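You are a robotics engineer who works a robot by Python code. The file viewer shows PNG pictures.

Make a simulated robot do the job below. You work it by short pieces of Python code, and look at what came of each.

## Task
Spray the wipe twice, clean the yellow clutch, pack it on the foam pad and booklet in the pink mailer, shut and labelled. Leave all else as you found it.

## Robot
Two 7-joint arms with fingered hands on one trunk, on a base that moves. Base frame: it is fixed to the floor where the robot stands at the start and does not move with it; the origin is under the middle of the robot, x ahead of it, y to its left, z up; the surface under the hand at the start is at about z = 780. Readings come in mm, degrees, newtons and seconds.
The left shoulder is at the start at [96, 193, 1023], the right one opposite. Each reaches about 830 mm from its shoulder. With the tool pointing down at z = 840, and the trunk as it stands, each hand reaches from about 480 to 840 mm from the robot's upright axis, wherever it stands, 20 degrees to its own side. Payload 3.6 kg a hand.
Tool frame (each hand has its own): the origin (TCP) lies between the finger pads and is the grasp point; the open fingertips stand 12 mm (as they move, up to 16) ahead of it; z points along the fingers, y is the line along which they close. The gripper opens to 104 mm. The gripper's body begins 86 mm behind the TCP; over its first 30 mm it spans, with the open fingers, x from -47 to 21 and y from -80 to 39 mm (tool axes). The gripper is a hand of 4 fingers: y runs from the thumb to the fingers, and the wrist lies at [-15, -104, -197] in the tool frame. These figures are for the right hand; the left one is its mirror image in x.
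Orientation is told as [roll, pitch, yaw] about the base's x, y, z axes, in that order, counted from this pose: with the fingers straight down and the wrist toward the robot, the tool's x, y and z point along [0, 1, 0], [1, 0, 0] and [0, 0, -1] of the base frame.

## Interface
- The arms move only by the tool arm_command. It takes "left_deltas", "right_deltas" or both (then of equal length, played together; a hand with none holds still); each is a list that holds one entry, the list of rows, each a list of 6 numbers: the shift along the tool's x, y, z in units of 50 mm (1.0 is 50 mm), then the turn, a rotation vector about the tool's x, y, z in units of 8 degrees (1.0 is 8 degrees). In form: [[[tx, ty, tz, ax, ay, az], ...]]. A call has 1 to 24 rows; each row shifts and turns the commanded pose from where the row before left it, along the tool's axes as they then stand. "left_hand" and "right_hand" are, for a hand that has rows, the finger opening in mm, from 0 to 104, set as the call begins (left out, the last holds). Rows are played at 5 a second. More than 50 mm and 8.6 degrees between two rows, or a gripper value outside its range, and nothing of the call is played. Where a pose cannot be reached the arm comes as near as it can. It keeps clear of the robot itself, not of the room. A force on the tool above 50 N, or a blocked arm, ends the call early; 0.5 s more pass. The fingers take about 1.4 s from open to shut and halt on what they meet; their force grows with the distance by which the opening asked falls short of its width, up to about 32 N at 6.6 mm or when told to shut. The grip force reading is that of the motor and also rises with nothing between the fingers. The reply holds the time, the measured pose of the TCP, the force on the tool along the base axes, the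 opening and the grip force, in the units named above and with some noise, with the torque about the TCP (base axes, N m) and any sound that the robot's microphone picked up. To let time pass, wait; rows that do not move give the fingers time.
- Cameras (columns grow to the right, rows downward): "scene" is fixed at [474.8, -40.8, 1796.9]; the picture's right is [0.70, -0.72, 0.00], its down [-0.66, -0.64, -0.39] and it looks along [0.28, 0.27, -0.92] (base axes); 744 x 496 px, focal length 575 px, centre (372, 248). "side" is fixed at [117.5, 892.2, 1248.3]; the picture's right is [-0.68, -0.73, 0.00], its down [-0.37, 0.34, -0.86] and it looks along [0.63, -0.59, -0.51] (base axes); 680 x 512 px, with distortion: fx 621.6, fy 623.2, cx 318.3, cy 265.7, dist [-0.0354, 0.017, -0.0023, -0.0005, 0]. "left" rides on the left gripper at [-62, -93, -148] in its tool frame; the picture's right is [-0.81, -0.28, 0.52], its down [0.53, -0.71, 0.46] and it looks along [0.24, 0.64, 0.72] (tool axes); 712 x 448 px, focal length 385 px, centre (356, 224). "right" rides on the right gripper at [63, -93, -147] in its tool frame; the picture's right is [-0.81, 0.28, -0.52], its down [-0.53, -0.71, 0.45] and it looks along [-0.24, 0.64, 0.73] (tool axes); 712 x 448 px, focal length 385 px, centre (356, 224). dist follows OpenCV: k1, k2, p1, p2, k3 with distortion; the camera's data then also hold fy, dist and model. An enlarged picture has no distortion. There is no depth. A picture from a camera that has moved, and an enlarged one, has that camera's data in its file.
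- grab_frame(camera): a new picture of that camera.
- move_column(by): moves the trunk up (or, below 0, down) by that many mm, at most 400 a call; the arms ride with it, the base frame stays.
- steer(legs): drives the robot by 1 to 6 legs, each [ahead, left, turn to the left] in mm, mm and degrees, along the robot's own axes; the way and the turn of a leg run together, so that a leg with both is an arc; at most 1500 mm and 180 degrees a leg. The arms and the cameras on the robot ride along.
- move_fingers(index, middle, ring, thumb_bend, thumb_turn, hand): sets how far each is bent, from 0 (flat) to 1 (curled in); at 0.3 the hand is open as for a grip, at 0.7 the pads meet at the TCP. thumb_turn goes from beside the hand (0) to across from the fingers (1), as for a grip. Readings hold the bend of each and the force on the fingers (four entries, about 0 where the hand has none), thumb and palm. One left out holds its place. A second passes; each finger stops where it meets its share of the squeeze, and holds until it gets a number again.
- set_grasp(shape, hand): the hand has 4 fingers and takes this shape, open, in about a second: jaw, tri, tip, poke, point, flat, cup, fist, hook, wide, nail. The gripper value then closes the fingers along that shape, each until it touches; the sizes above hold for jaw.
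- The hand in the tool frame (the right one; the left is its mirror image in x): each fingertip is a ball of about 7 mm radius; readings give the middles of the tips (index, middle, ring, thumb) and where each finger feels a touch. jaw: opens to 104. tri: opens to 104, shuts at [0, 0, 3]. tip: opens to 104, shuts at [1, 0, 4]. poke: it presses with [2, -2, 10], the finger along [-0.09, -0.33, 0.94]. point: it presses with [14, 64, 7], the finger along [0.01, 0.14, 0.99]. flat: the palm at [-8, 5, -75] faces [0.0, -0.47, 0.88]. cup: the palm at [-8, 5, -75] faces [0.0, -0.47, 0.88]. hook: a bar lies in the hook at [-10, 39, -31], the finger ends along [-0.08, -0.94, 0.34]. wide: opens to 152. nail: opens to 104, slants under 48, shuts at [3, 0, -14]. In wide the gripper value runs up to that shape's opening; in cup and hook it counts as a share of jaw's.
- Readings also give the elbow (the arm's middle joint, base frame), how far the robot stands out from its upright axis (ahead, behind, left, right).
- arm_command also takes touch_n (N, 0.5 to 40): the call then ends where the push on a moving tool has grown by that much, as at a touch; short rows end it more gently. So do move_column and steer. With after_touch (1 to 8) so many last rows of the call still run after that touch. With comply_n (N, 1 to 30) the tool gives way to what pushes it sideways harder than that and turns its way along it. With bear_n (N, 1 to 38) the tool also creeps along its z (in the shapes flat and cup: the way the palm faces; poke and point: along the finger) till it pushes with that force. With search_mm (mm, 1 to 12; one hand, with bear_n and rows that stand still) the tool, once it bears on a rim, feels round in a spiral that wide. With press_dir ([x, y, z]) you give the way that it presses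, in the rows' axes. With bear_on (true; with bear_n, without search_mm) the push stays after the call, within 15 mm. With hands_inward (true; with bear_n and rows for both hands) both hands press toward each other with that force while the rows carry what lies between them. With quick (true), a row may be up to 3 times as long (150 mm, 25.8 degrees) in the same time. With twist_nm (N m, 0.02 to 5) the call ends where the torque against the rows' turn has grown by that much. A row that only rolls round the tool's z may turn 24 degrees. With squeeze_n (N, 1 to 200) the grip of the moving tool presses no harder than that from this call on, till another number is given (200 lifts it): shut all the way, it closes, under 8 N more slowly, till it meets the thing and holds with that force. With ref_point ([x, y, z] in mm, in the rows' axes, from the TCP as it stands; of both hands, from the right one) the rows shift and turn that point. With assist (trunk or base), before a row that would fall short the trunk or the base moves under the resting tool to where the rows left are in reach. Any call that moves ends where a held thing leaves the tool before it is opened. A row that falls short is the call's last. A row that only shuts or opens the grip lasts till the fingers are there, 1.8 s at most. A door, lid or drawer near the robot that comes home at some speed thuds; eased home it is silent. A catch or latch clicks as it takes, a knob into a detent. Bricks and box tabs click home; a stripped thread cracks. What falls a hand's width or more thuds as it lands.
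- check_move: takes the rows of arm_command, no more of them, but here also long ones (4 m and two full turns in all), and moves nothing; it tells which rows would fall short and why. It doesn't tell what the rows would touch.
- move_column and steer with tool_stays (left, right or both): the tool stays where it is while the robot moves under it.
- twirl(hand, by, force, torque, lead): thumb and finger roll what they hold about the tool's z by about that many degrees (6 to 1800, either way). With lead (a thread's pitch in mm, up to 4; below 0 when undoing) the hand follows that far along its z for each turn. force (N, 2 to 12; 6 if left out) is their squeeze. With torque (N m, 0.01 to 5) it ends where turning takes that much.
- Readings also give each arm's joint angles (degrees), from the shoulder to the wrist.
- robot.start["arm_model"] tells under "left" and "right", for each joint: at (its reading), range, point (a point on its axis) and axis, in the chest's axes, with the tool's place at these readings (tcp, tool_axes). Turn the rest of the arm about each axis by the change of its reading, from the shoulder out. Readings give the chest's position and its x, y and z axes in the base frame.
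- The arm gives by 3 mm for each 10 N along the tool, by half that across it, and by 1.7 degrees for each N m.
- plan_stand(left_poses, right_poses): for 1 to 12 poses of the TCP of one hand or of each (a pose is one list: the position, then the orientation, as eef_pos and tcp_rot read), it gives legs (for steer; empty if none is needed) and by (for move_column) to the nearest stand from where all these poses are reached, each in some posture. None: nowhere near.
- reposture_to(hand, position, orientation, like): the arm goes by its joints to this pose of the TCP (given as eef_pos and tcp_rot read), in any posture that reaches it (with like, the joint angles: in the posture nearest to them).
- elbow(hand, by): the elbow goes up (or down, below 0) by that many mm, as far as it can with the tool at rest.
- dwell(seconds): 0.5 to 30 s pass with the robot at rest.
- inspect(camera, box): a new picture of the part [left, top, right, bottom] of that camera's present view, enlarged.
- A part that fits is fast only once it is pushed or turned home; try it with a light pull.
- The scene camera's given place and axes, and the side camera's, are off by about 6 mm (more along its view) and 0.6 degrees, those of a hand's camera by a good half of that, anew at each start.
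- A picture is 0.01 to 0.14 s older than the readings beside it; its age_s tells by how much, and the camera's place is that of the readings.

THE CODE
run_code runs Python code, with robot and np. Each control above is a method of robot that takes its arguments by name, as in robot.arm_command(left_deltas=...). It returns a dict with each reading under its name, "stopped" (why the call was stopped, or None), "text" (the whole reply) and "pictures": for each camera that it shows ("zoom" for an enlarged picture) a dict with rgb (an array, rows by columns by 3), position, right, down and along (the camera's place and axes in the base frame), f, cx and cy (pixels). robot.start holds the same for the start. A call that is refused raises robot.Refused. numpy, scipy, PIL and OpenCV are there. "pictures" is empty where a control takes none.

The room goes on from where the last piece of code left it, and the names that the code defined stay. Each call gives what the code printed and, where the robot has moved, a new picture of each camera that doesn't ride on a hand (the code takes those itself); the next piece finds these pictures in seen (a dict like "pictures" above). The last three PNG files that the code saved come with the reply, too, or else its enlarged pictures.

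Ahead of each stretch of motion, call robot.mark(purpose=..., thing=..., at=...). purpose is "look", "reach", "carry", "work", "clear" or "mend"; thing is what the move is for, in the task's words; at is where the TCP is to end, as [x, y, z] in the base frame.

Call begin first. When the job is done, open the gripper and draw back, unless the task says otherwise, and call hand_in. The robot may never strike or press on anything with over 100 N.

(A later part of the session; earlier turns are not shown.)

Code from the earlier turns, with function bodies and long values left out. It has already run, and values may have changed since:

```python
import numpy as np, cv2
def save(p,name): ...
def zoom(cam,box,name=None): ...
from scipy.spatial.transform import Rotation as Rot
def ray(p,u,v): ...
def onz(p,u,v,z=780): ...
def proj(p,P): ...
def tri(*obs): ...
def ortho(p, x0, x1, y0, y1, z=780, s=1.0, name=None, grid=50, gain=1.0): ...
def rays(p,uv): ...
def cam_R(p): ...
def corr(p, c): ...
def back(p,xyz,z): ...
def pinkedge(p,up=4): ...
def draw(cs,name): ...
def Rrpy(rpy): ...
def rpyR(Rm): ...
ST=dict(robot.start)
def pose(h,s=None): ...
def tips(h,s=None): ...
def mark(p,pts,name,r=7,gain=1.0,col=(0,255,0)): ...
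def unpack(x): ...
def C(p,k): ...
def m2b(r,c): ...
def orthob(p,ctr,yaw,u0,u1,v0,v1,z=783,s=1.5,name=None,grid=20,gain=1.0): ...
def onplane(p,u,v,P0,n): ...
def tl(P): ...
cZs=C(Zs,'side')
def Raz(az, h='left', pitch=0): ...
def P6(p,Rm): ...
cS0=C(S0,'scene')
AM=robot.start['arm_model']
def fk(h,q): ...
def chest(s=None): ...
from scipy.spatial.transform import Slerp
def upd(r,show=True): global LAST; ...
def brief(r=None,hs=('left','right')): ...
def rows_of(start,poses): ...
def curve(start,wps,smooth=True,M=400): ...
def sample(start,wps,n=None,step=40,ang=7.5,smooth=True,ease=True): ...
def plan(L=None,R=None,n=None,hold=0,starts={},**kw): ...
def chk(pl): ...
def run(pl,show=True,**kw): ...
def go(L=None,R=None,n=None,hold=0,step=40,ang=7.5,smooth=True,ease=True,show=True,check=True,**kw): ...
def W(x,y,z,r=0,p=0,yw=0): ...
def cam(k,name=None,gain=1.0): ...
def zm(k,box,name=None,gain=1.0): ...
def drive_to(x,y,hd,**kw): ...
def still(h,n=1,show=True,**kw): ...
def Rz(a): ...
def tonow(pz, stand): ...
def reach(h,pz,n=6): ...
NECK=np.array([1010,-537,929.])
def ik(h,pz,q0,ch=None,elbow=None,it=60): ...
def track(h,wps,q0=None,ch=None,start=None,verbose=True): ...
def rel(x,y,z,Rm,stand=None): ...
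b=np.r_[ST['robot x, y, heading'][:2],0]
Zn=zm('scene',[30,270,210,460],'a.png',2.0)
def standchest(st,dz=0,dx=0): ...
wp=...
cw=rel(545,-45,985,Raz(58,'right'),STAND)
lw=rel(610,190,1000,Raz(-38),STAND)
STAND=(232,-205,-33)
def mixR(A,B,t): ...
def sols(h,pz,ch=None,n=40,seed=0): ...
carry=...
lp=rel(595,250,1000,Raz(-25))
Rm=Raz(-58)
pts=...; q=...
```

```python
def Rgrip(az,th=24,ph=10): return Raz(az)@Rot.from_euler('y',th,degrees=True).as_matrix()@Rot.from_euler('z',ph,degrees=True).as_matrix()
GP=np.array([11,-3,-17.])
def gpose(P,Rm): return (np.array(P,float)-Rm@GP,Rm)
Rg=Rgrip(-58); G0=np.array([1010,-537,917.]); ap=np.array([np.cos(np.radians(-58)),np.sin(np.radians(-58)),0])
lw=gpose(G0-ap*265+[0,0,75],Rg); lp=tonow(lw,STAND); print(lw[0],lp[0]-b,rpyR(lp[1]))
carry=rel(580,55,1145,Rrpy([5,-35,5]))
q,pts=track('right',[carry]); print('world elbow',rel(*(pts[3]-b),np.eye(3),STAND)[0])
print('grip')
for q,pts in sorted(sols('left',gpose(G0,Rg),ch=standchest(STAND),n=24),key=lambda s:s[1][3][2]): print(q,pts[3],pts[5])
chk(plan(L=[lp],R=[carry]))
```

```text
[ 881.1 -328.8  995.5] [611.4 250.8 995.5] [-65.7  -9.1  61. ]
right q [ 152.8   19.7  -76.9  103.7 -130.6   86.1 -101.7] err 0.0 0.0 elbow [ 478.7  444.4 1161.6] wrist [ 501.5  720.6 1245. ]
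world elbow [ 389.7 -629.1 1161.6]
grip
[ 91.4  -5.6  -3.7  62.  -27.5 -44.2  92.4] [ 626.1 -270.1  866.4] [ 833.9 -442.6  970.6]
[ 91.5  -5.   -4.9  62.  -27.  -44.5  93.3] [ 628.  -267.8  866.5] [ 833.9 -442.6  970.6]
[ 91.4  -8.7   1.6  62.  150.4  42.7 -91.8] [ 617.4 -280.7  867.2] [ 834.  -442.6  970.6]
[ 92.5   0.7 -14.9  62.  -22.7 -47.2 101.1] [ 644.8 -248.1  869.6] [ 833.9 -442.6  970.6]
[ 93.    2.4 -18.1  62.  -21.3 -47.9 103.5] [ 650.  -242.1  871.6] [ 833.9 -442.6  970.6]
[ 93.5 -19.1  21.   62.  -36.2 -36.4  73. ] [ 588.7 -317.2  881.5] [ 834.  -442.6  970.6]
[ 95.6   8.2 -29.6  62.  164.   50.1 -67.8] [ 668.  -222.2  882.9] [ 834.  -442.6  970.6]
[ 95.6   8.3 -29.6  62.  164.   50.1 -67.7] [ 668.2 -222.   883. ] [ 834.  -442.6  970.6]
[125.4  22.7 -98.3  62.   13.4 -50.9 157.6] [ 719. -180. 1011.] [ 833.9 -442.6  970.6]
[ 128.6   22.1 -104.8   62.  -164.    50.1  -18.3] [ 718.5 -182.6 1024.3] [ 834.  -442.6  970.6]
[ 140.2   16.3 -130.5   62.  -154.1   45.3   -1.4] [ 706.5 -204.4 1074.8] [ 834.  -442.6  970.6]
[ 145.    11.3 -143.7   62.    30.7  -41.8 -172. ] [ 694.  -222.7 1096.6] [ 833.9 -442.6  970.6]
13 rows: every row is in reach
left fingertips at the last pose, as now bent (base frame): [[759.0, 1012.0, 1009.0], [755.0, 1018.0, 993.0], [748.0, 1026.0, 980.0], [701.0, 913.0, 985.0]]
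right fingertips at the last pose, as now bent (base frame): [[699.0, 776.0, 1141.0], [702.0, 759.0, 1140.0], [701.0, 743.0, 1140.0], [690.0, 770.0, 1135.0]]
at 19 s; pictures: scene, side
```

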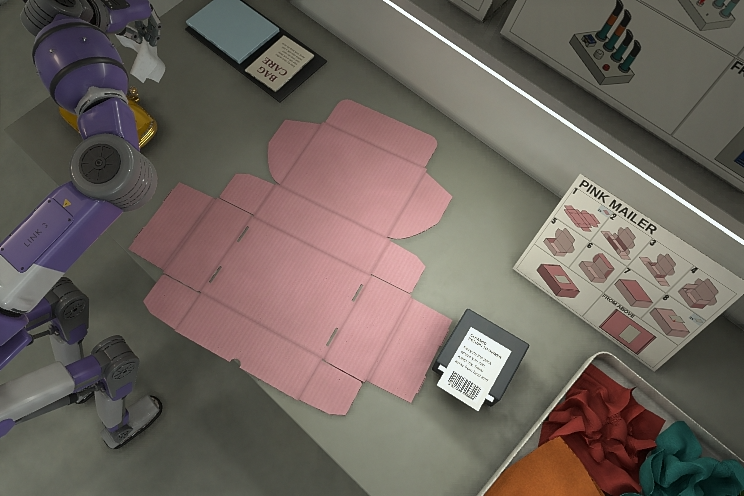

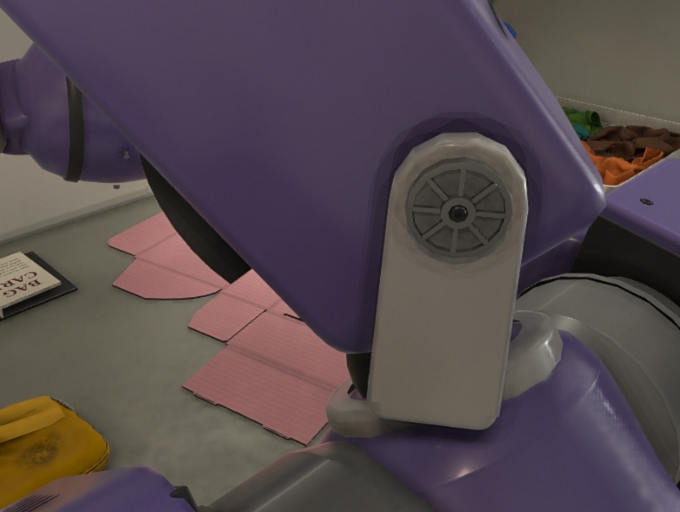

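```python
robot.mark(purpose='reach',thing='spray bottle',at=[float(v) for v in gpose(G0,Rg)[0]])
go(L=[lp],R=[carry])
for h in('left','right'): print(h,'elbow at stand',rel(*(np.array(ST[h+'_elbow'])-b),np.eye(3),STAND)[0])
print(ST['stands out'])
cam('left','a.png',1.3); cam('right','b.png',1.3)
```

```text
t 22.4 stopped None base [115.5, 714.2, 0.1] chest [193.4, 715.2, 1037.1]
  left [728.8, 966.5, 996.3] [-65.8, -9.3, 61.2] F [-0.6, 0.2, -0.7] w 103.6 g 0.0 ff [0.0, 0.0, 0.1, 0.0, 0.0, 0.0] q [-20.1, 112.9, 56.3, 130.5, 18.3, -70.3, 163.4] el [339.9, 1184.8, 1091.1]
  right [695.9, 769.5, 1143.4] [5.1, -35.0, 4.8] F [0.4, 0.3, 0.2] w 0.0 g 32.6 ff [0.1, 0.0, 0.1, 0.0, 0.1, 0.0] q [151.6, 19.5, -76.5, 104.1, -131.7, 86.7, -101.5] el [481.1, 441.6, 1158.7]
  extra {"left joints allow a turn about the tool's z of": [90.0, -50.0], "right joints allow a turn about the tool's z of": [100.0, -50.0]}
left elbow at stand [ 676.5   67.5 1091.1]
right elbow at stand [ 390.1 -632.7 1158.7]
[656.0, 291.0, 542.0, 331.0]
at 23 s; pictures: scene, side, a.png, b.png
```

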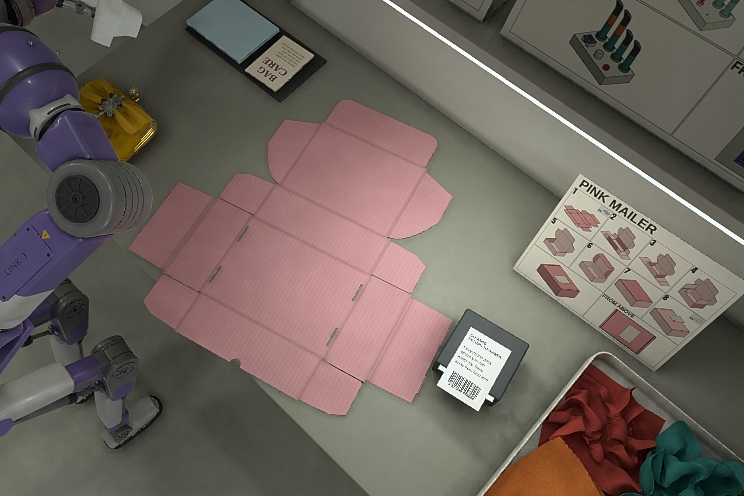

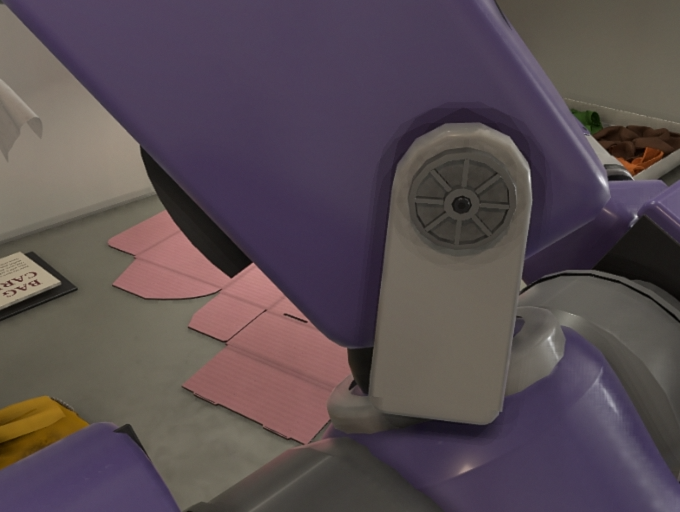

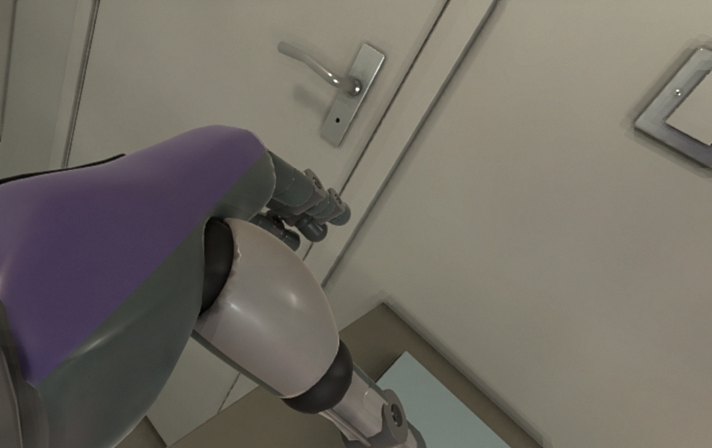

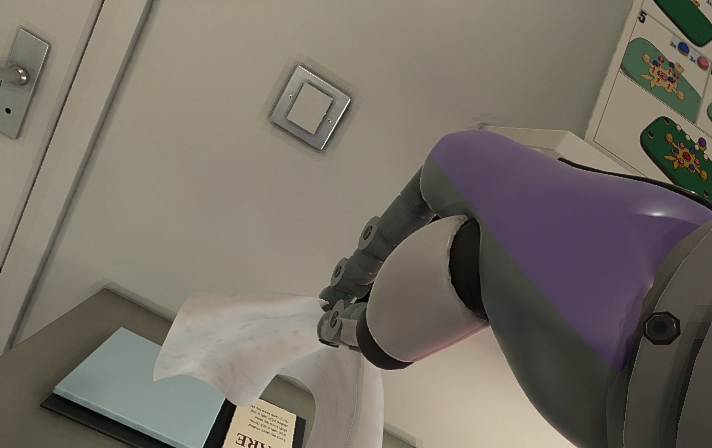

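```python
def legs_via(*stands):
    save_=ST['robot x, y, heading']; out=[]
    for s in stands:
        out.append(drive_to(*s)); ST['robot x, y, heading']=list(s)
    ST['robot x, y, heading']=save_; return out
STAND=(230,-188,-33)
lg=legs_via((150,190,0),STAND); print(lg)
upd(robot.steer(legs=lg))
LB=cam('left','a.png',1.5); RB=cam('right','b.png',1.4)
```

```text
[[34.04254044530285, -524.2299738625474, -0.1], [186.6323385194342, -344.45397714146367, -33.0]]
t 31.4 stopped None base [221.3, -193.1, -33.6] chest [285.8, -237.5, 1036.8]
  left [870.1, -325.5, 996.0] [-65.7, -9.3, 27.5] F [0.8, 0.3, 0.6] w 103.6 g 0.1 ff [0.0, 0.0, 0.0, 0.1, 0.1, 0.0] q [-20.1, 112.9, 56.3, 130.5, 18.4, -70.3, 163.3] el [668.1, 73.6, 1088.5]
  right [735.8, -470.0, 1143.0] [5.1, -35.0, -28.7] F [-0.5, 0.3, 1.0] w 0.0 g 31.8 ff [0.0, 0.0, 0.0, 0.1, 0.0, 0.0] q [151.6, 19.5, -76.4, 104.0, -131.7, 86.6, -101.5] el [375.8, -624.0, 1160.2]
at 32 s; pictures: scene, side, a.png, b.png
```

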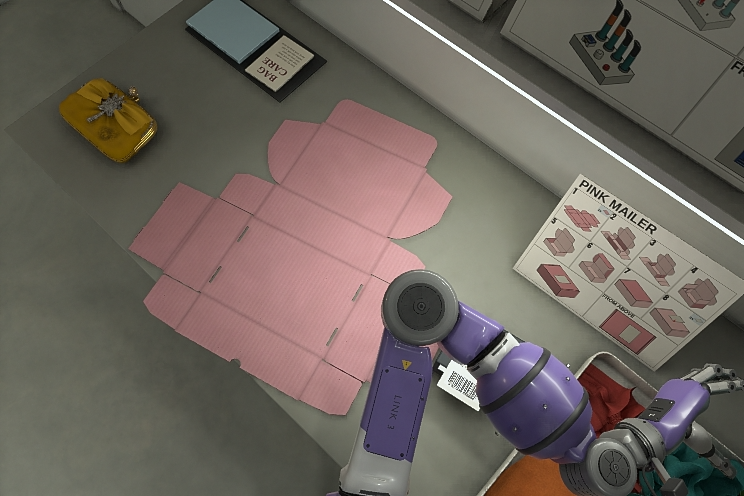

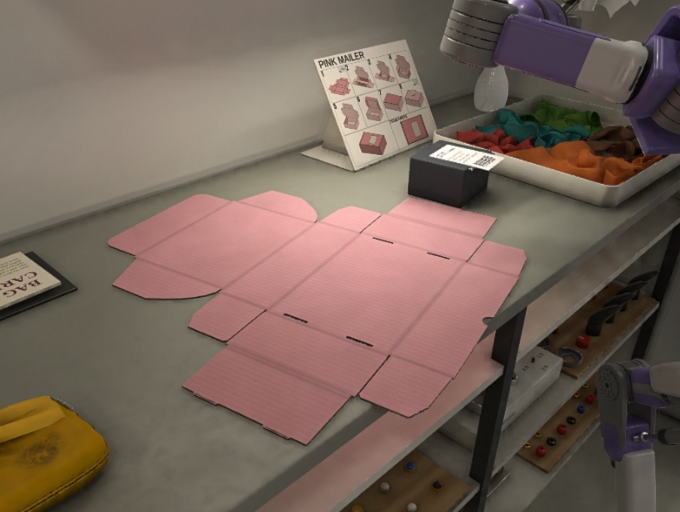

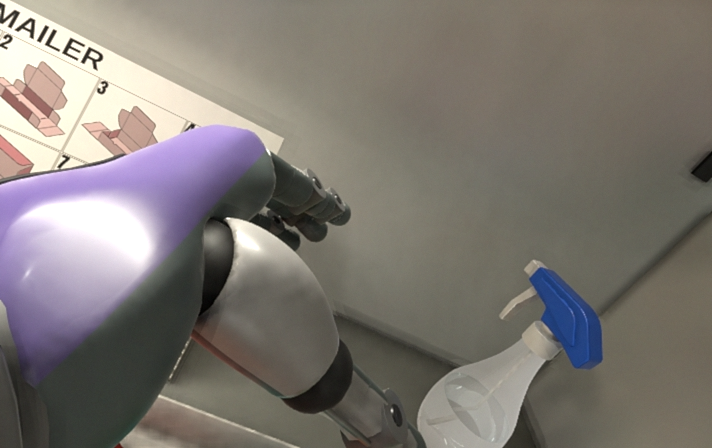

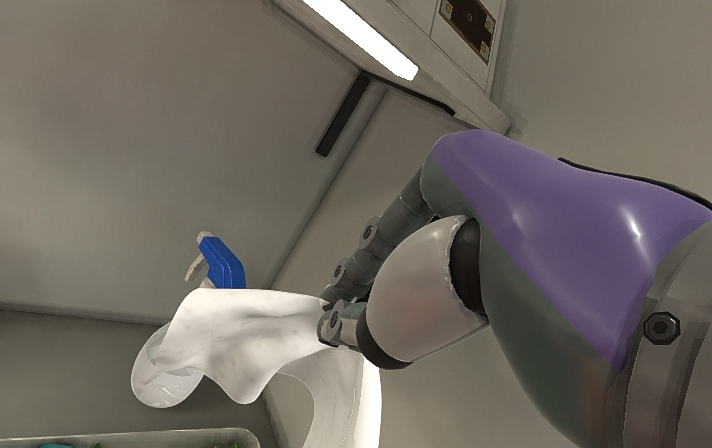

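```python
ZL=zm('left',[460,245,640,395],'a.png',1.4)
ZR=zm('right',[160,215,280,300],'b.png',1.4)
ZL2=zm('left',[505,250,570,300],'c.png',1.4)
```

```text
at 32 s; pictures: a.png, b.png, c.png
```

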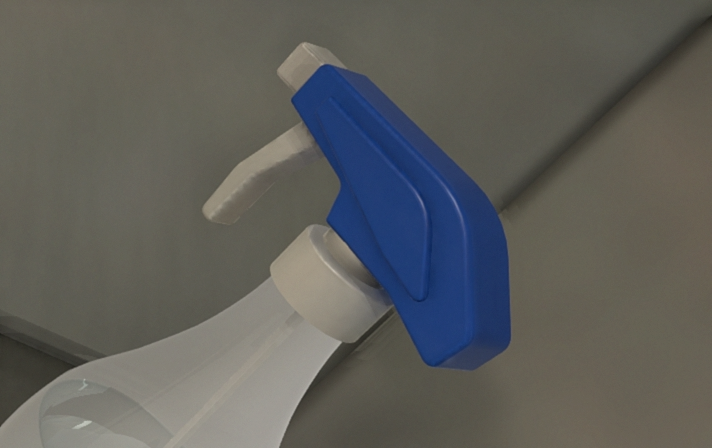

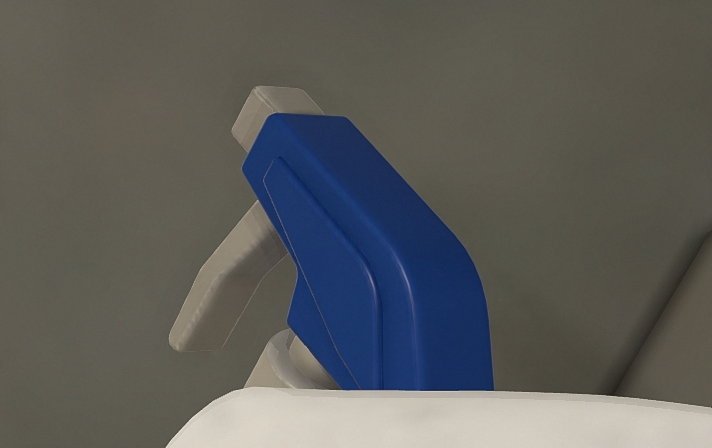

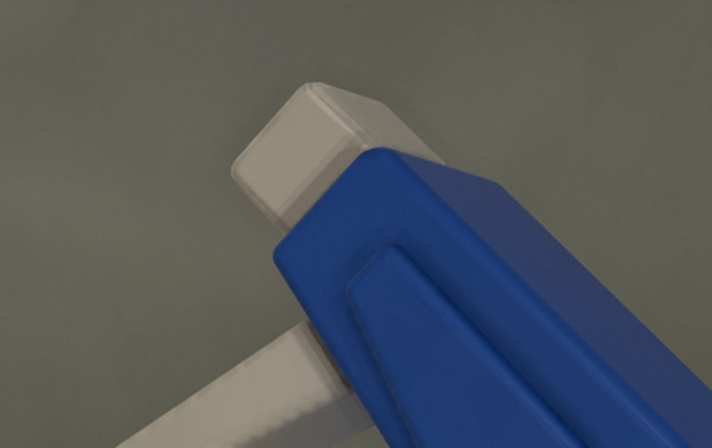

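```python
A=tri((ZL,292,99),(ZR,243,170),(cZs,209,132)); print('head front low left',A)
B=tri((ZL,432,365),(cZs,467,230)); print('rear low left',B)
print('nozzle corner',tri((ZL,303,44),(ZR,256,88),(cZs,177,76)))
print('head low front',tri((ZL,328,221),(ZR,288,322),(cZs,312,199)))
N=tri((ZL,307,308),(cZs,338,281)); print('neck top',N)
T_=tri((ZL,215,216),(ZR,195,348),(cZs,200,299)); print('trigger tip',T_)
d=A[0]-B[0]; print('az',np.degrees(np.arctan2(d[1],d[0]))); d=T_[0]-N[0]; print('az',np.degrees(np.arctan2(d[1],d[0])),np.linalg.norm(d[:2]))
print('wall',onz(LB,340,312,785),onz(LB,450,362,785),onz(RB,0,310,785))
print('lamp',tri((RB,410,72),(cS0,744,243)))
print('base ctr',onz(RB,165,370,800))
```

```text
head front low left (array([1051.2, -512.1,  980.1]), [0.8, 2.1, 1.3])
rear low left (array([ 972.7, -544. ,  956.6]), [0.8, 0.8])
nozzle corner (array([1064.6, -510.8,  994.9]), [1.7, 2.3, 0.7])
head low front (array([1019. , -526.2,  962.1]), [1.1, 2.1, 1.1])
neck top (array([1009.6, -534.9,  936.1]), [0.4, 0.4])
trigger tip (array([1054.3, -523.1,  927.4]), [0.3, 1.9, 1.9])
az 22.07534643413522
az 14.850279498301873 46.18229910048172
wall [1137.3 -397.5  785. ] [1137.8 -570.5  785. ] [1128.4 -352.3  785. ]
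lamp (array([ 775.2, -267.5, 1273.1]), [163.7, 163.7])
base ctr [1029.2 -540.2  800. ]
at 32 s; pictures: none, as the robot has not moved
```

```python
GP=np.array([11,-6,-17.])
G0=np.array([1009.6,-535,917.]); Rg=Rgrip(-62); ap=np.array([np.cos(np.radians(-62)),np.sin(np.radians(-62)),0])
pre=gpose(G0-ap*85+[0,0,12],Rg); grip=gpose(G0,Rg); print(pre[0],grip[0])
chk(plan(L=[pre,grip]))
track('left',[pre,grip])
for q,pts in sorted(sols('left',pre,n=30),key=lambda s:s[1][3][2]): print(q,pts[3],pts[5])
```

```text
[ 982.8 -476.   932.9] [1022.7 -551.1  920.9]
9 rows: left hand would fall short: row 8, 9 (row 8: joint 2 at its end (1 is at the shoulder); short by 32.0 mm and 0.0 degrees; another posture of the arm reaches the last pose; with assist the robot looks for a place from which the rows are in reach)
left fingertips at the last pose, as now bent (base frame): [[1077.0, -533.0, 933.0], [1078.0, -525.0, 918.0], [1076.0, -514.0, 904.0], [971.0, -576.0, 910.0]]
left q [-53.1 147.   77.7  60.5  14.6 -44.1 158.9] err 119.1 9.0 elbow [ 717.7 -118.6 1019.8] wrist [ 882.4 -351.6  971. ]
[ 80.8   2.1  -2.6  85.6 -10.6 -54.2  79.2] [ 609.8 -210.1  821.5] [ 803.4 -352.3  983.1]
[ 81.8 -10.3  11.9  85.6 -14.2 -51.3  62.8] [ 577.  -260.2  828. ] [ 803.4 -352.3  983.1]
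[ 83.1  14.7 -17.8  85.6  -6.2 -56.2  95.8] [ 644.4 -160.7  835.4] [ 803.4 -352.3  983.1]
[ 84.1  17.4 -21.4  85.6  -5.1 -56.5  99.5] [ 651.9 -150.4  841.3] [ 803.4 -352.3  983.1]
[ 90.8  28.2 -38.5  85.6  -0.3 -57.1 115.5] [ 681.4 -112.   877.3] [ 803.4 -352.3  983.1]
[103.3  37.1 -61.3  85.6   5.  -56.5 133.2] [705.7 -84.4 933. ] [ 803.4 -352.3  983.1]
[-66.  139.8 101.7  85.6   8.3 -55.4 144.7] [715.2 -76.7 974.4] [ 803.4 -352.3  983.2]
[-66.  139.8 101.7  85.6   8.3 -55.4 144.7] [715.2 -76.7 974.4] [ 803.4 -352.3  983.2]
[ 131.8   39.7 -105.7   85.6   12.7  -52.7  162.6] [ 719.   -81.3 1040.3] [ 803.4 -352.3  983.1]
[-43.1 141.7  66.3  85.6  13.8 -51.7 168.1] [ 717.5  -86.6 1059.7] [ 803.4 -352.3  983.1]
[-39.9 143.   61.   85.6  14.5 -50.9 172. ] [ 715.7  -91.4 1072.8] [ 803.4 -352.3  983.1]
[ 151.    29.7 -138.6   85.6   16.8  -47.5 -172. ] [ 702.6 -118.4 1120.8] [ 803.4 -352.3  983.1]
at 32 s; pictures: scene, side
```

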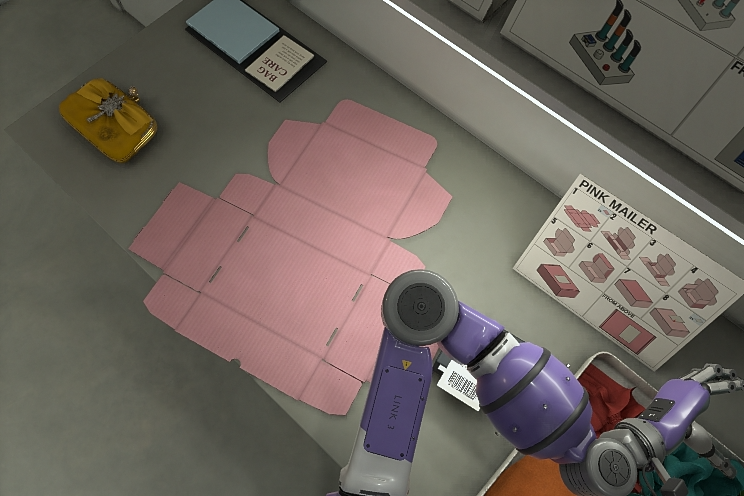

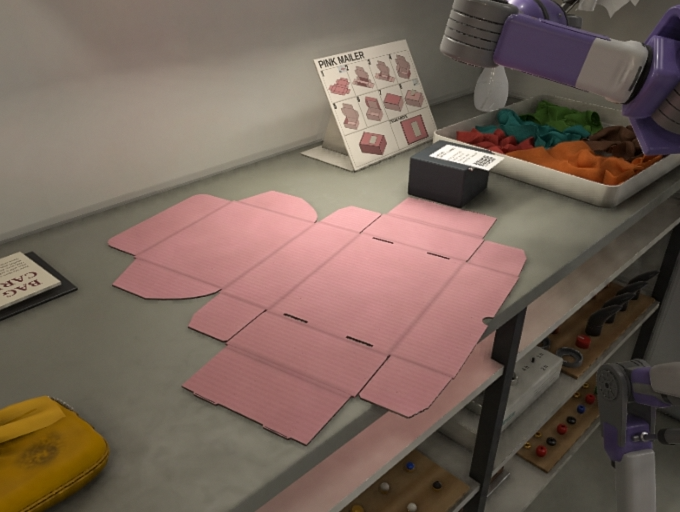

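```python
def fkw(h,q,ch=None):
    cp,cR=ch or chest(); p,Rm,pts,_=fk(h,q); return cp+cR@p,cR@Rm,cp+pts@cR.T
def jpath(h,q1,n=8):
    q0=np.array(ST[h+'_joint angles'])
    for t in np.linspace(0,1,n+1):
        p,Rm,pts=fkw(h,q0+(np.array(q1)-q0)*t); print(round(t,2),'tcp',p,'fing',p+Rm@[0,65,5],'th',p+Rm@[0,-65,5],'wr',pts[5],'el',pts[3])
pre1=gpose(G0-ap*150+[0,0,50],Rg)
for el in (960,1010):
    q1,e,a,pts=ik('left',pre1,[110,40,-70,95,5,-56,138],elbow=[690,-20,el],it=200); print(q1,e,pts[3]); jpath('left',q1)
```

```text
[105.6  49.5 -62.3 102.3  11.9 -63.  134.3] 1.8080675555155342e-06 [705.1 -20.7 957.7]
0.0 tcp [ 870.  -324.1  994.8] fing [ 929.3 -298.3 1003.3] th [ 815.6 -357.6  982.2] wr [ 683.  -212.  1044.7] el [ 667.7   73.5 1090. ]
0.12 tcp [ 923.  -236.3 1012.2] fing [ 976.  -200.1 1023.7] th [ 876.4 -279.2  996.9] wr [ 716.3 -161.9 1054. ] el [ 638.5  115.2 1085.2]
0.25 tcp [ 955.2 -160.2 1009. ] fing [1002.3 -116.2 1018.9] th [ 915.4 -209.9  995.2] wr [ 739.9 -116.  1050.4] el [ 614.8  144.9 1059.8]
0.38 tcp [ 973.8 -114.6  984.6] fing [1017.2  -66.3  990.3] th [ 938.  -168.2  975.2] wr [ 757.3  -86.8 1033.4] el [ 602.8  157.7 1021. ]
0.5 tcp [ 985.8 -111.9  950.3] fing [1028.7  -62.9  950.6] th [ 950.2 -166.4  946.1] wr [ 771.9  -83.7 1009.5] el [605.5 151.1 978.7]
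0.62 tcp [ 993.2 -153.7  922.4] fing [1039.  -107.4  918.6] th [ 954.4 -206.   922.2] wr [ 784.4 -109.9  989.4] el [622.3 125.6 943.7]
0.75 tcp [ 992.9 -230.2  914.7] fing [1043.9 -189.9  910.1] th [ 948.  -277.5  915.5] wr [ 791.5 -160.8  983. ] el [649.2  84.5 925.1]
0.88 tcp [ 979.8 -324.7  932.4] fing [1036.6 -292.7  931.6] th [ 928.1 -364.3  929.3] wr [ 788.6 -226.5  994.4] el [679.5  33.5 929.2]
1.0 tcp [ 952.3 -418.6  971. ] fing [1013.1 -396.7  979.2] th [ 895.8 -448.7  958.6] wr [ 772.9 -294.9 1021.1] el [705.1 -20.7 957.7]
[121.5  52.5 -83.9 102.3  14.3 -60.5 146.6] 1.0686867706123556e-06 [ 710.2  -12.5 1008.8]
0.0 tcp [ 870.  -324.1  994.8] fing [ 929.3 -298.3 1003.3] th [ 815.6 -357.6  982.2] wr [ 683.  -212.  1044.7] el [ 667.7   73.5 1090. ]
0.12 tcp [ 923.3 -234.5 1008.8] fing [ 976.3 -197.9 1019.2] th [ 876.8 -277.9  994.5] wr [ 716.7 -160.8 1052.2] el [ 637.5  115.3 1088.2]
0.25 tcp [ 955.  -158.8 1001.3] fing [1002.  -114.3 1008.9] th [ 915.2 -209.2  990. ] wr [ 740.3 -114.7 1046.1] el [ 613.8  145.1 1064. ]
0.38 tcp [ 972.5 -118.4  972.9] fing [1015.9  -69.8  974.8] th [ 936.4 -172.4  967.4] wr [ 757.4  -88.  1026.3] el [ 603.5  157.2 1026.1]
0.5 tcp [ 983.  -125.   937.2] fing [1026.4  -76.6  932.8] th [ 946.8 -179.3  937.8] wr [ 771.4  -90.5 1001.1] el [609.5 149.1 986.5]
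0.62 tcp [ 988.1 -176.2  912.1] fing [1034.7 -131.4  903.7] th [ 948.1 -227.4  916.8] wr [ 782.6 -122.7  982.5] el [630.3 122.2 957.4]
0.75 tcp [ 984.8 -256.3  909.8] fing [1036.8 -217.9  901.4] th [ 938.5 -301.9  914.5] wr [ 787.8 -176.5  979.5] el [659.8  81.3 948.9]
0.88 tcp [ 971.3 -343.7  931.5] fing [1028.9 -313.4  928.6] th [ 918.5 -381.9  930.5] wr [ 784.  -238.4  993.7] el [689.6  33.8 966.1]
1.0 tcp [ 952.3 -418.6  971. ] fing [1013.1 -396.7  979.2] th [ 895.8 -448.7  958.6] wr [ 772.9 -294.9 1021.1] el [ 710.2  -12.5 1008.8]
at 32 s; pictures: none, as the robot has not moved
```

```python
HANDPTS=np.array([[x,y,z] for x in(-15,40) for y,z in[(70,8),(-66,8),(72,-45),(40,-90)]],float)
def sheet_clear(P):
    a=np.array([934.8,46.7,785]); e1=np.array([17.5,-294.4,0]); e2=np.array([111.9,6.8,198]); 
    s=np.clip((P-a)@e1/(e1@e1),0,1); t=np.clip((P-a)@e2/(e2@e2),0,1)
    return np.linalg.norm(P-a-s[:,None]*e1-t[:,None]*e2,axis=1).min()
q0=np.array(ST['left_joint angles'])
for back_,up in [(265,75),(265,120),(230,110),(200,130),(230,150)]:
  for el in (930,990,1050):
    tg=gpose(G0-ap*back_+[-10,-15,up],Rg)
    q1,e,a,pts=ik('left',tg,[110,60,-70,120,5,-66,138],elbow=[680,50,el],it=200)
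    path=[fkw('left',q0+(q1-q0)*t) for t in np.linspace(0,1,15)]
    cl=min(sheet_clear(p+HANDPTS@Rm.T) for p,Rm,_ in path); dev=max(np.linalg.norm(np.cross(p-path[0][0],tg[0]-path[0][0]))/np.linalg.norm(tg[0]-path[0][0]) for p,_,_ in path)
    print(back_,up,el,q1,'clear',cl.round(),'dev',dev.round(),'zmin',min(p[2] for p,_,_ in path).round(),'elmin',min(s[3][2] for _,_,s in path).round())
```

```text
265 75 930 [ 84.7  60.3 -35.2 125.5  17.2 -72.4 126. ] clear 47.0 dev 184.0 zmin 972.0 elmin 928.0
265 75 990 [104.3  68.2 -59.8 125.5  18.5 -68.6 138.4] clear 49.0 dev 177.0 zmin 974.0 elmin 975.0
265 75 1050 [ 140.1   70.4 -101.1  125.5   18.7  -64.3  152.5] clear 45.0 dev 180.0 zmin 964.0 elmin 1004.0
265 120 930 [ 90.7  57.4 -31.9 124.1  23.1 -77.6 119.9] clear 57.0 dev 197.0 zmin 995.0 elmin 933.0
265 120 990 [105.1  65.3 -50.9 124.1  25.4 -73.  130.4] clear 58.0 dev 185.0 zmin 995.0 elmin 972.0
265 120 1050 [134.5  69.9 -85.6 124.1  27.1 -67.3 142.6] clear 56.0 dev 182.0 zmin 994.0 elmin 1004.0
230 110 930 [ 97.3  54.7 -41.9 118.2  19.9 -74.9 123.2] clear 32.0 dev 197.0 zmin 979.0 elmin 932.0
230 110 990 [112.2  61.  -61.5 118.2  22.5 -71.  133.7] clear 33.0 dev 189.0 zmin 981.0 elmin 966.0
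230 110 1050 [136.1  63.8 -90.4 118.2  24.5 -66.1 145.7] clear 32.0 dev 183.0 zmin 972.0 elmin 990.0
200 130 930 [105.   50.2 -47.  111.5  20.7 -75.  122.2] clear 15.0 dev 212.0 zmin 977.0 elmin 930.0
200 130 990 [117.7  55.5 -64.2 111.5  24.  -71.2 131.9] clear 16.0 dev 203.0 zmin 976.0 elmin 959.0
200 130 1050 [136.2  58.1 -87.7 111.5  26.8 -66.4 142.7] clear 16.0 dev 193.0 zmin 968.0 elmin 979.0
230 150 930 [102.7  52.5 -40.  116.2  24.2 -78.7 118.8] clear 38.0 dev 217.0 zmin 995.0 elmin 936.0
230 150 990 [114.9  58.7 -56.6 116.2  27.5 -74.3 127.9] clear 39.0 dev 207.0 zmin 995.0 elmin 965.0
230 150 1050 [135.3  62.5 -81.9 116.2  30.4 -68.8 138.5] clear 38.0 dev 198.0 zmin 994.0 elmin 990.0
at 32 s; pictures: none, as the robot has not moved
```

```python
tg=gpose(G0-ap*270+[-12,-18,115],Rg)
q1,e,a,pts=ik('left',tg,[110,60,-70,120,5,-66,138],elbow=[680,50,990],it=200); print(q1)
r=upd(robot.reposture_to(hand='left',position=[float(v) for v in tg[0]],orientation=[float(v) for v in rpyR(tg[1])],like=[float(v) for v in q1]))
chk(plan(L=[pre,grip])); track('left',[pre]); track('left',[pre,grip])
```

```text
[104.2  65.9 -51.  125.4  24.8 -73.2 131.3]
t 38.2 stopped None base [221.3, -193.4, -33.6] chest [286.7, -238.2, 1034.6]
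  left [884.1, -330.5, 1034.9] [-65.9, -9.0, 23.9] F [-1.0, 0.5, 0.1] w 103.6 g 0.0 ff [0.1, 0.0, 0.0, 0.0, 0.0, 0.1] q [165.5, 67.9, -121.8, 125.7, 26.8, -62.4, 155.4] el [659.9, 80.7, 1101.3]
  right [734.9, -471.0, 1144.0] [5.1, -35.0, -28.8] F [0.5, 0.1, 0.2] w 0.0 g 32.4 ff [0.1, 0.1, 0.0, 0.0, 0.1, 0.0] q [151.7, 19.4, -76.2, 103.9, -131.6, 86.7, -101.7] el [377.4, -621.4, 1156.0]
9 rows: every row is in reach
left fingertips at the last pose, as now bent (base frame): [[1076.0, -533.0, 934.0], [1077.0, -525.0, 919.0], [1076.0, -514.0, 906.0], [970.0, -576.0, 911.0]]
left q [ 140.7   37.1 -119.3   86.    14.8  -51.   172. ] err 0.0 0.0 elbow [ 716.3  -91.1 1072.7] wrist [ 803.3 -352.3  983.1]
left q [ 133.9   20.  -118.2   56.7   20.7  -39.8  168.7] err 0.0 0.0 elbow [ 703.5 -185.3 1046.7] wrist [ 843.2 -427.3  971.1]
at 38 s; pictures: scene, side
```

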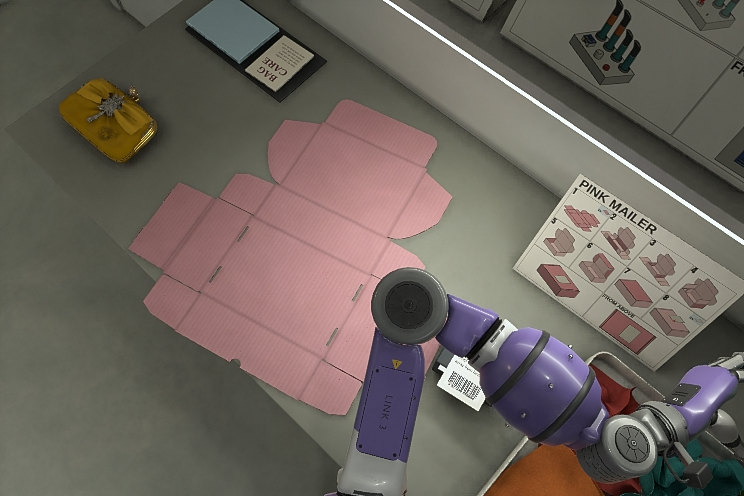

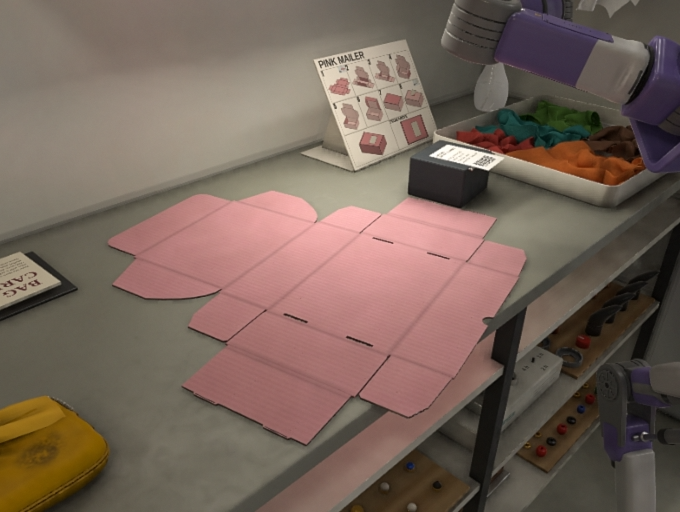

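```python
upd(robot.move_fingers(hand='left',index=0.18),False); print(ST['left_fingertips'],ST['left_bend'])
go(L=[pre])
print(tips('left'))
LP=cam('left','a.png',1.4)
mark(LP,[[1009.6,-534.9,936.1],[1054.3,-521,927.4],[1051.2,-512.1,980.1],[972.7,-544,956.6]],'b.png',r=2,gain=1.4)
```

```text
[[-7.6, 74.8, -4.3], [10.8, 58.9, 3.8], [28.1, 60.0, 0.4], [0.1, -59.3, 2.4]] [0.18, 0.3, 0.3, 0.28, 0.97]
t 41.1 stopped None base [221.2, -193.4, -33.6] chest [285.3, -238.2, 1037.6]
  left [981.8, -474.4, 933.4] [-65.4, -9.4, 23.8] F [-0.9, -0.1, 0.6] w 120.1 g 0.1 ff [0.0, 0.0, 0.0, 0.1, 0.0, 0.0] q [122.3, 41.2, -90.9, 86.3, 10.6, -54.5, 152.5] el [720.1, -77.2, 1007.4]
  right [734.9, -470.9, 1144.0] [5.1, -35.0, -28.8] F [0.0, -0.4, -0.4] w 0.0 g 32.0 ff [0.0, 0.0, 0.0, 0.0, 0.0, 0.0] q [151.5, 19.5, -76.4, 104.1, -131.7, 86.7, -101.5] el [377.9, -623.7, 1158.6]
  extra {"left joints allow a turn about the tool's z of": [60.0, -130.0]}
[[1047.7 -444.5  954.2]
 [1036.3 -449.2  931.8]
 [1035.2 -438.4  917.8]
 [ 929.3 -499.9  922.6]]
at 41 s; pictures: scene, side, a.png, b.png
```

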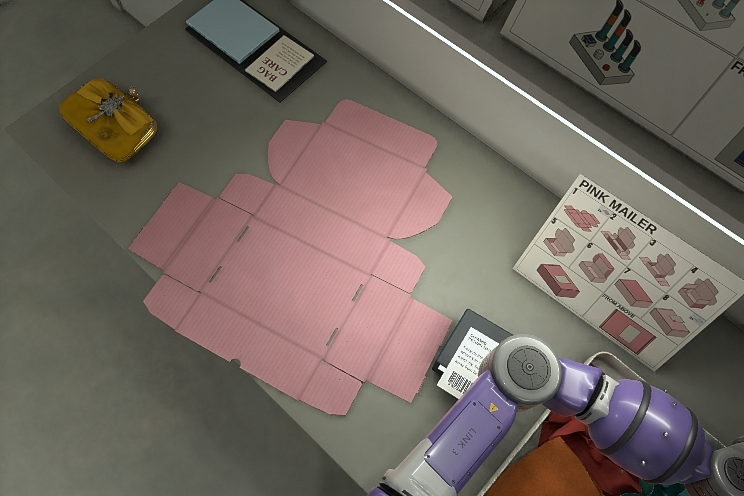

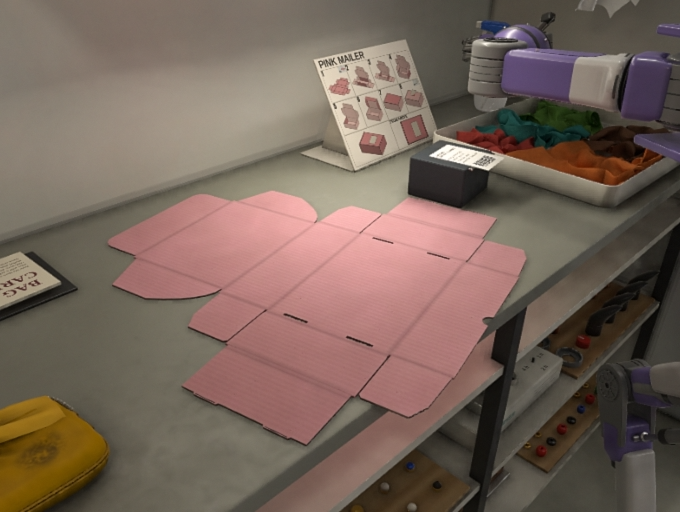

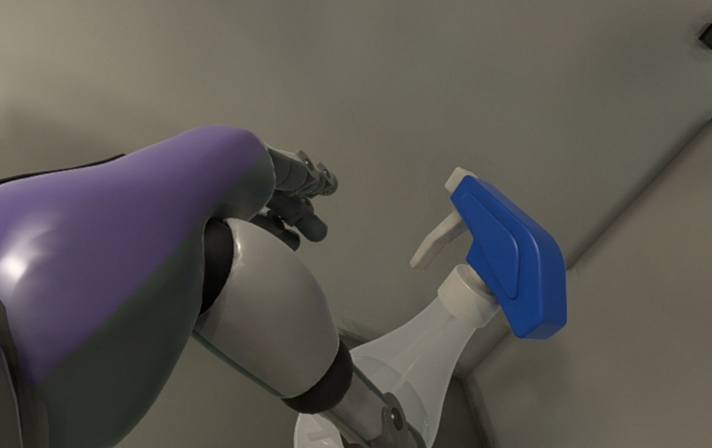

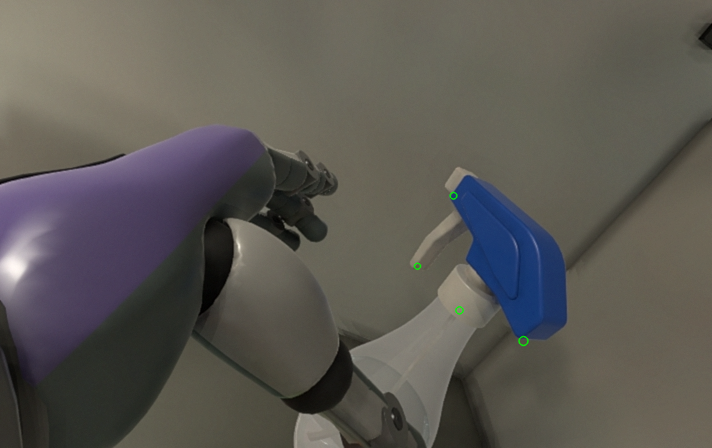

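```python
G0=np.array([1009.6,-535,908.]); grip=gpose(G0,Rg)
go(L=[gpose(G0-ap*45+[0,0,1],Rg),grip],step=22)
print(tips('left'))
LG=cam('left','a.png',1.4); zm('left',[260,150,520,420],'b.png',1.6); zm('right',[110,200,310,330],'c.png',1.5)
```

```text
t 42.9 stopped None base [221.3, -193.4, -33.6] chest [286.5, -238.1, 1037.8]
  left [1023.5, -552.7, 911.8] [-65.7, -8.9, 23.7] F [-0.8, 0.0, 0.4] w 120.1 g 0.0 ff [0.0, 0.0, 0.1, 0.0, 0.0, 0.0] q [118.0, 22.3, -85.3, 55.1, 9.1, -42.5, 147.7] el [704.5, -176.1, 984.1]
  right [734.9, -470.8, 1143.9] [5.1, -35.0, -28.8] F [0.6, 0.0, 0.6] w 0.0 g 32.1 ff [0.0, 0.0, 0.0, 0.0, 0.0, 0.1] q [151.4, 19.5, -76.5, 104.1, -131.8, 86.6, -101.4] el [374.7, -624.5, 1156.5]
  extra {"left joints allow a turn about the tool's z of": [40.0, -60.0]}
[[1089.6 -522.8  932. ]
 [1078.  -527.7  909.6]
 [1076.9 -517.   895.6]
 [ 970.9 -578.1  901.6]]
at 43 s; pictures: scene, side, a.png, b.png, c.png
```

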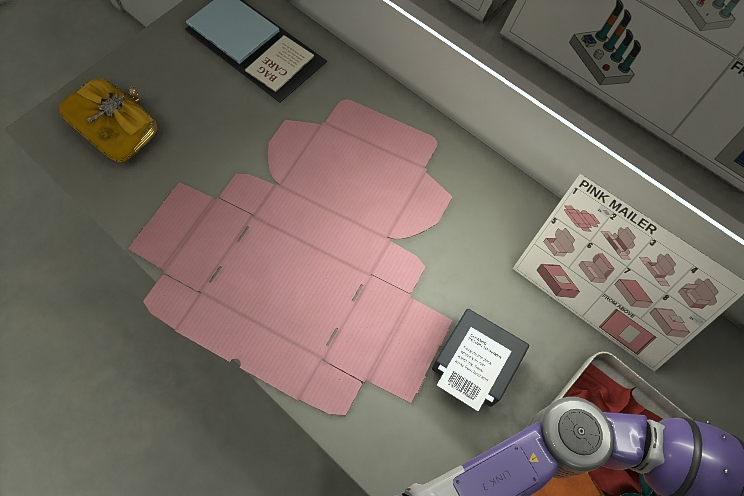

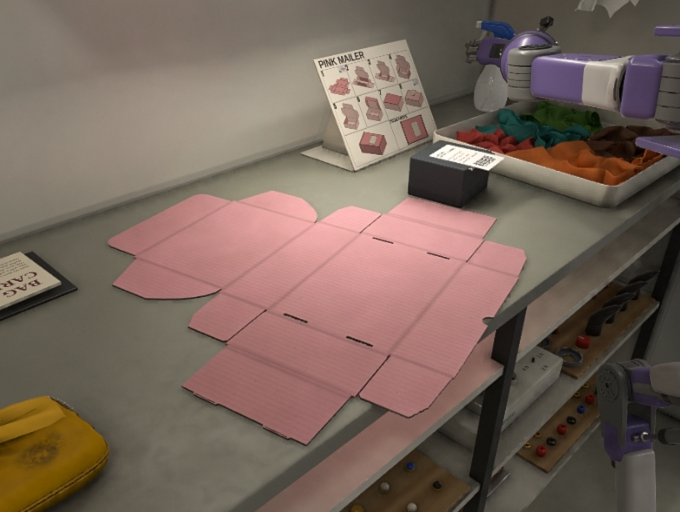

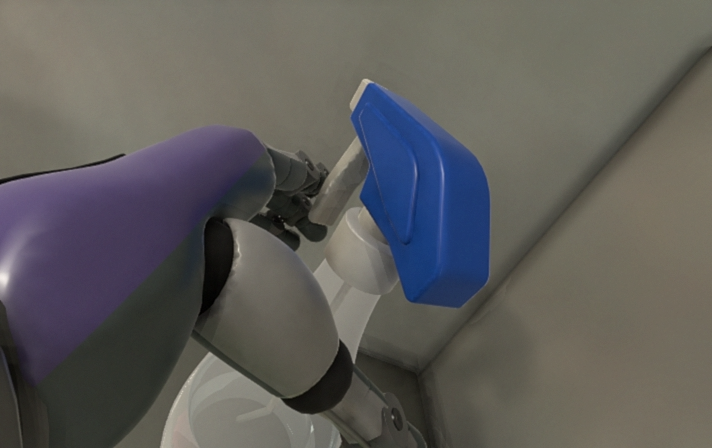

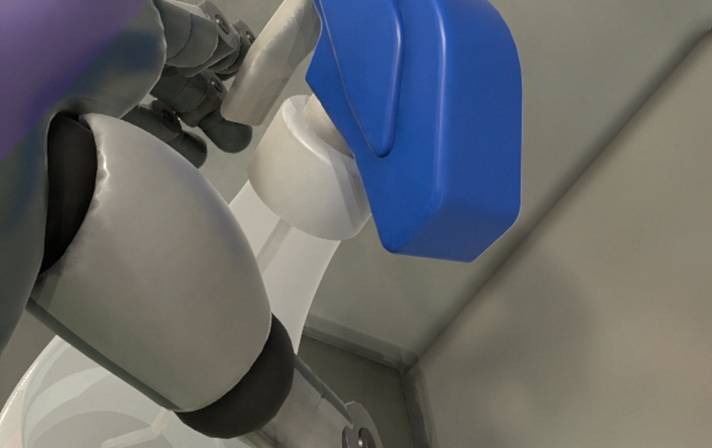

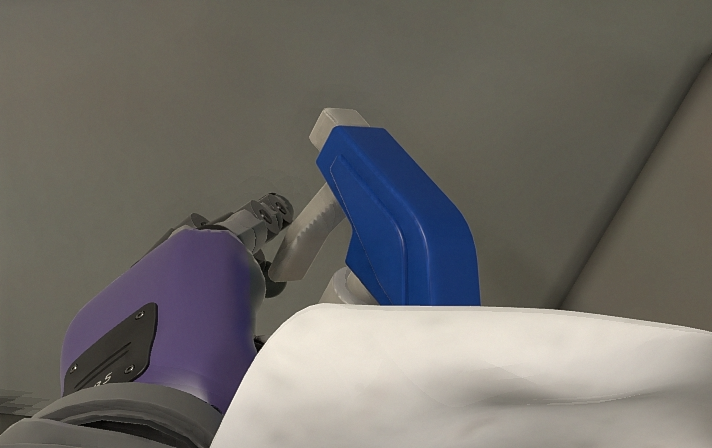

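```python
robot.mark(purpose='work',thing='spray bottle',at=[float(v) for v in grip[0]])
r=upd(robot.move_fingers(hand='left',middle=0.85,ring=0.85,thumb_bend=0.78)); print(ST['left_fingertips'],ST['left_bend'])
print(r['text'][:900])
cam('left','a.png',1.4); zm('right',[110,200,310,330],'b.png',1.5); zm('side',[450,5,560,125],'c.png',1.5)
```

```text
t 44.1 stopped None base [221.3, -193.4, -33.6] chest [286.5, -238.1, 1037.8]
  left [1024.1, -551.1, 912.7] [-65.7, -9.3, 23.8] F [1.7, 0.7, 1.3] w 62.1 g 21.1 ff [4.4, 8.4, 9.5, 0.1, 20.6, 0.0] q [118.0, 22.3, -85.4, 55.1, 8.5, -42.5, 148.0] el [704.5, -176.1, 984.1]
  right [735.0, -471.0, 1143.8] [5.1, -35.0, -28.8] F [-0.4, 0.0, -0.5] w 0.0 g 32.2 ff [0.1, 0.0, 0.1, 0.0, 0.0, 0.1] q [151.4, 19.5, -76.5, 104.1, -131.8, 86.6, -101.4] el [374.7, -624.5, 1156.5]
  extra {'left_mean force': [0.08, 0.14, 0.13], 'left_touch': [[-9.8, 56.4, -24.5], [12.8, 14.5, -2.2], [30.7, 22.2, 0.2], [-5.3, -6.6, -18.3]], 'right_mean force': [-0.05, -0.07, 0.05]}
[[-6.9, 76.5, -7.2], [10.3, 18.3, 1.2], [30.3, 25.1, 1.2], [-8.9, 0.3, 0.0]] [0.16, 0.64, 0.56, 0.78, 0.98]
time: 44.1
left_eef_pos: [1024.1, -551.1, 912.7]
left_tcp_rot: [-65.7, -9.3, 23.8]
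left_wrist_force: [1.7, 0.7, 1.3]
left_mean force: [0.08, 0.14, 0.13]
left_moment: [0.04, -0.26, 0.0]
left_gripper_width: 62.1
left_grasp_force: 21.1
left_shape: fingers
left_bend: [0.16, 0.64, 0.56, 0.78, 0.98]
left_finger forces: [4.4, 8.4, 9.5, 0.1, 20.6, 0.0]
left_fingertips: [[-6.9, 76.5, -7.2], [10.3, 18.3, 1.2], [30.3, 25.1, 1.2], [-8.9, 0.3, 0.0]]
left_touch: [[-9.8, 56.4, -24.5], [12.8, 14.5, -2.2], [30.7, 22.2, 0.2], [-5.3, -6.6, -18.3]]
left_joint angles: [118.0, 22.3, -85.4, 55.1, 8.5, -42.5, 148.0]
left_elbow: [704.5, -176.1, 984.1]
right_eef_pos: [735.0, -471.0, 1143.8]
right_tcp_rot: [5.1, -35.0, -28.8]
right_wrist_force: [-0.4, 0.0, -0.5]
right_mean force: [-0.05, -0.07, 0.05]
right_moment: [0.0, -0.02, -0.01]
right_gripper_width: 0.0
right_grasp_force: 32.2
right_shape: jaw
right_bend: [0.
at 44 s; pictures: scene, side, a.png, b.png, c.png
```

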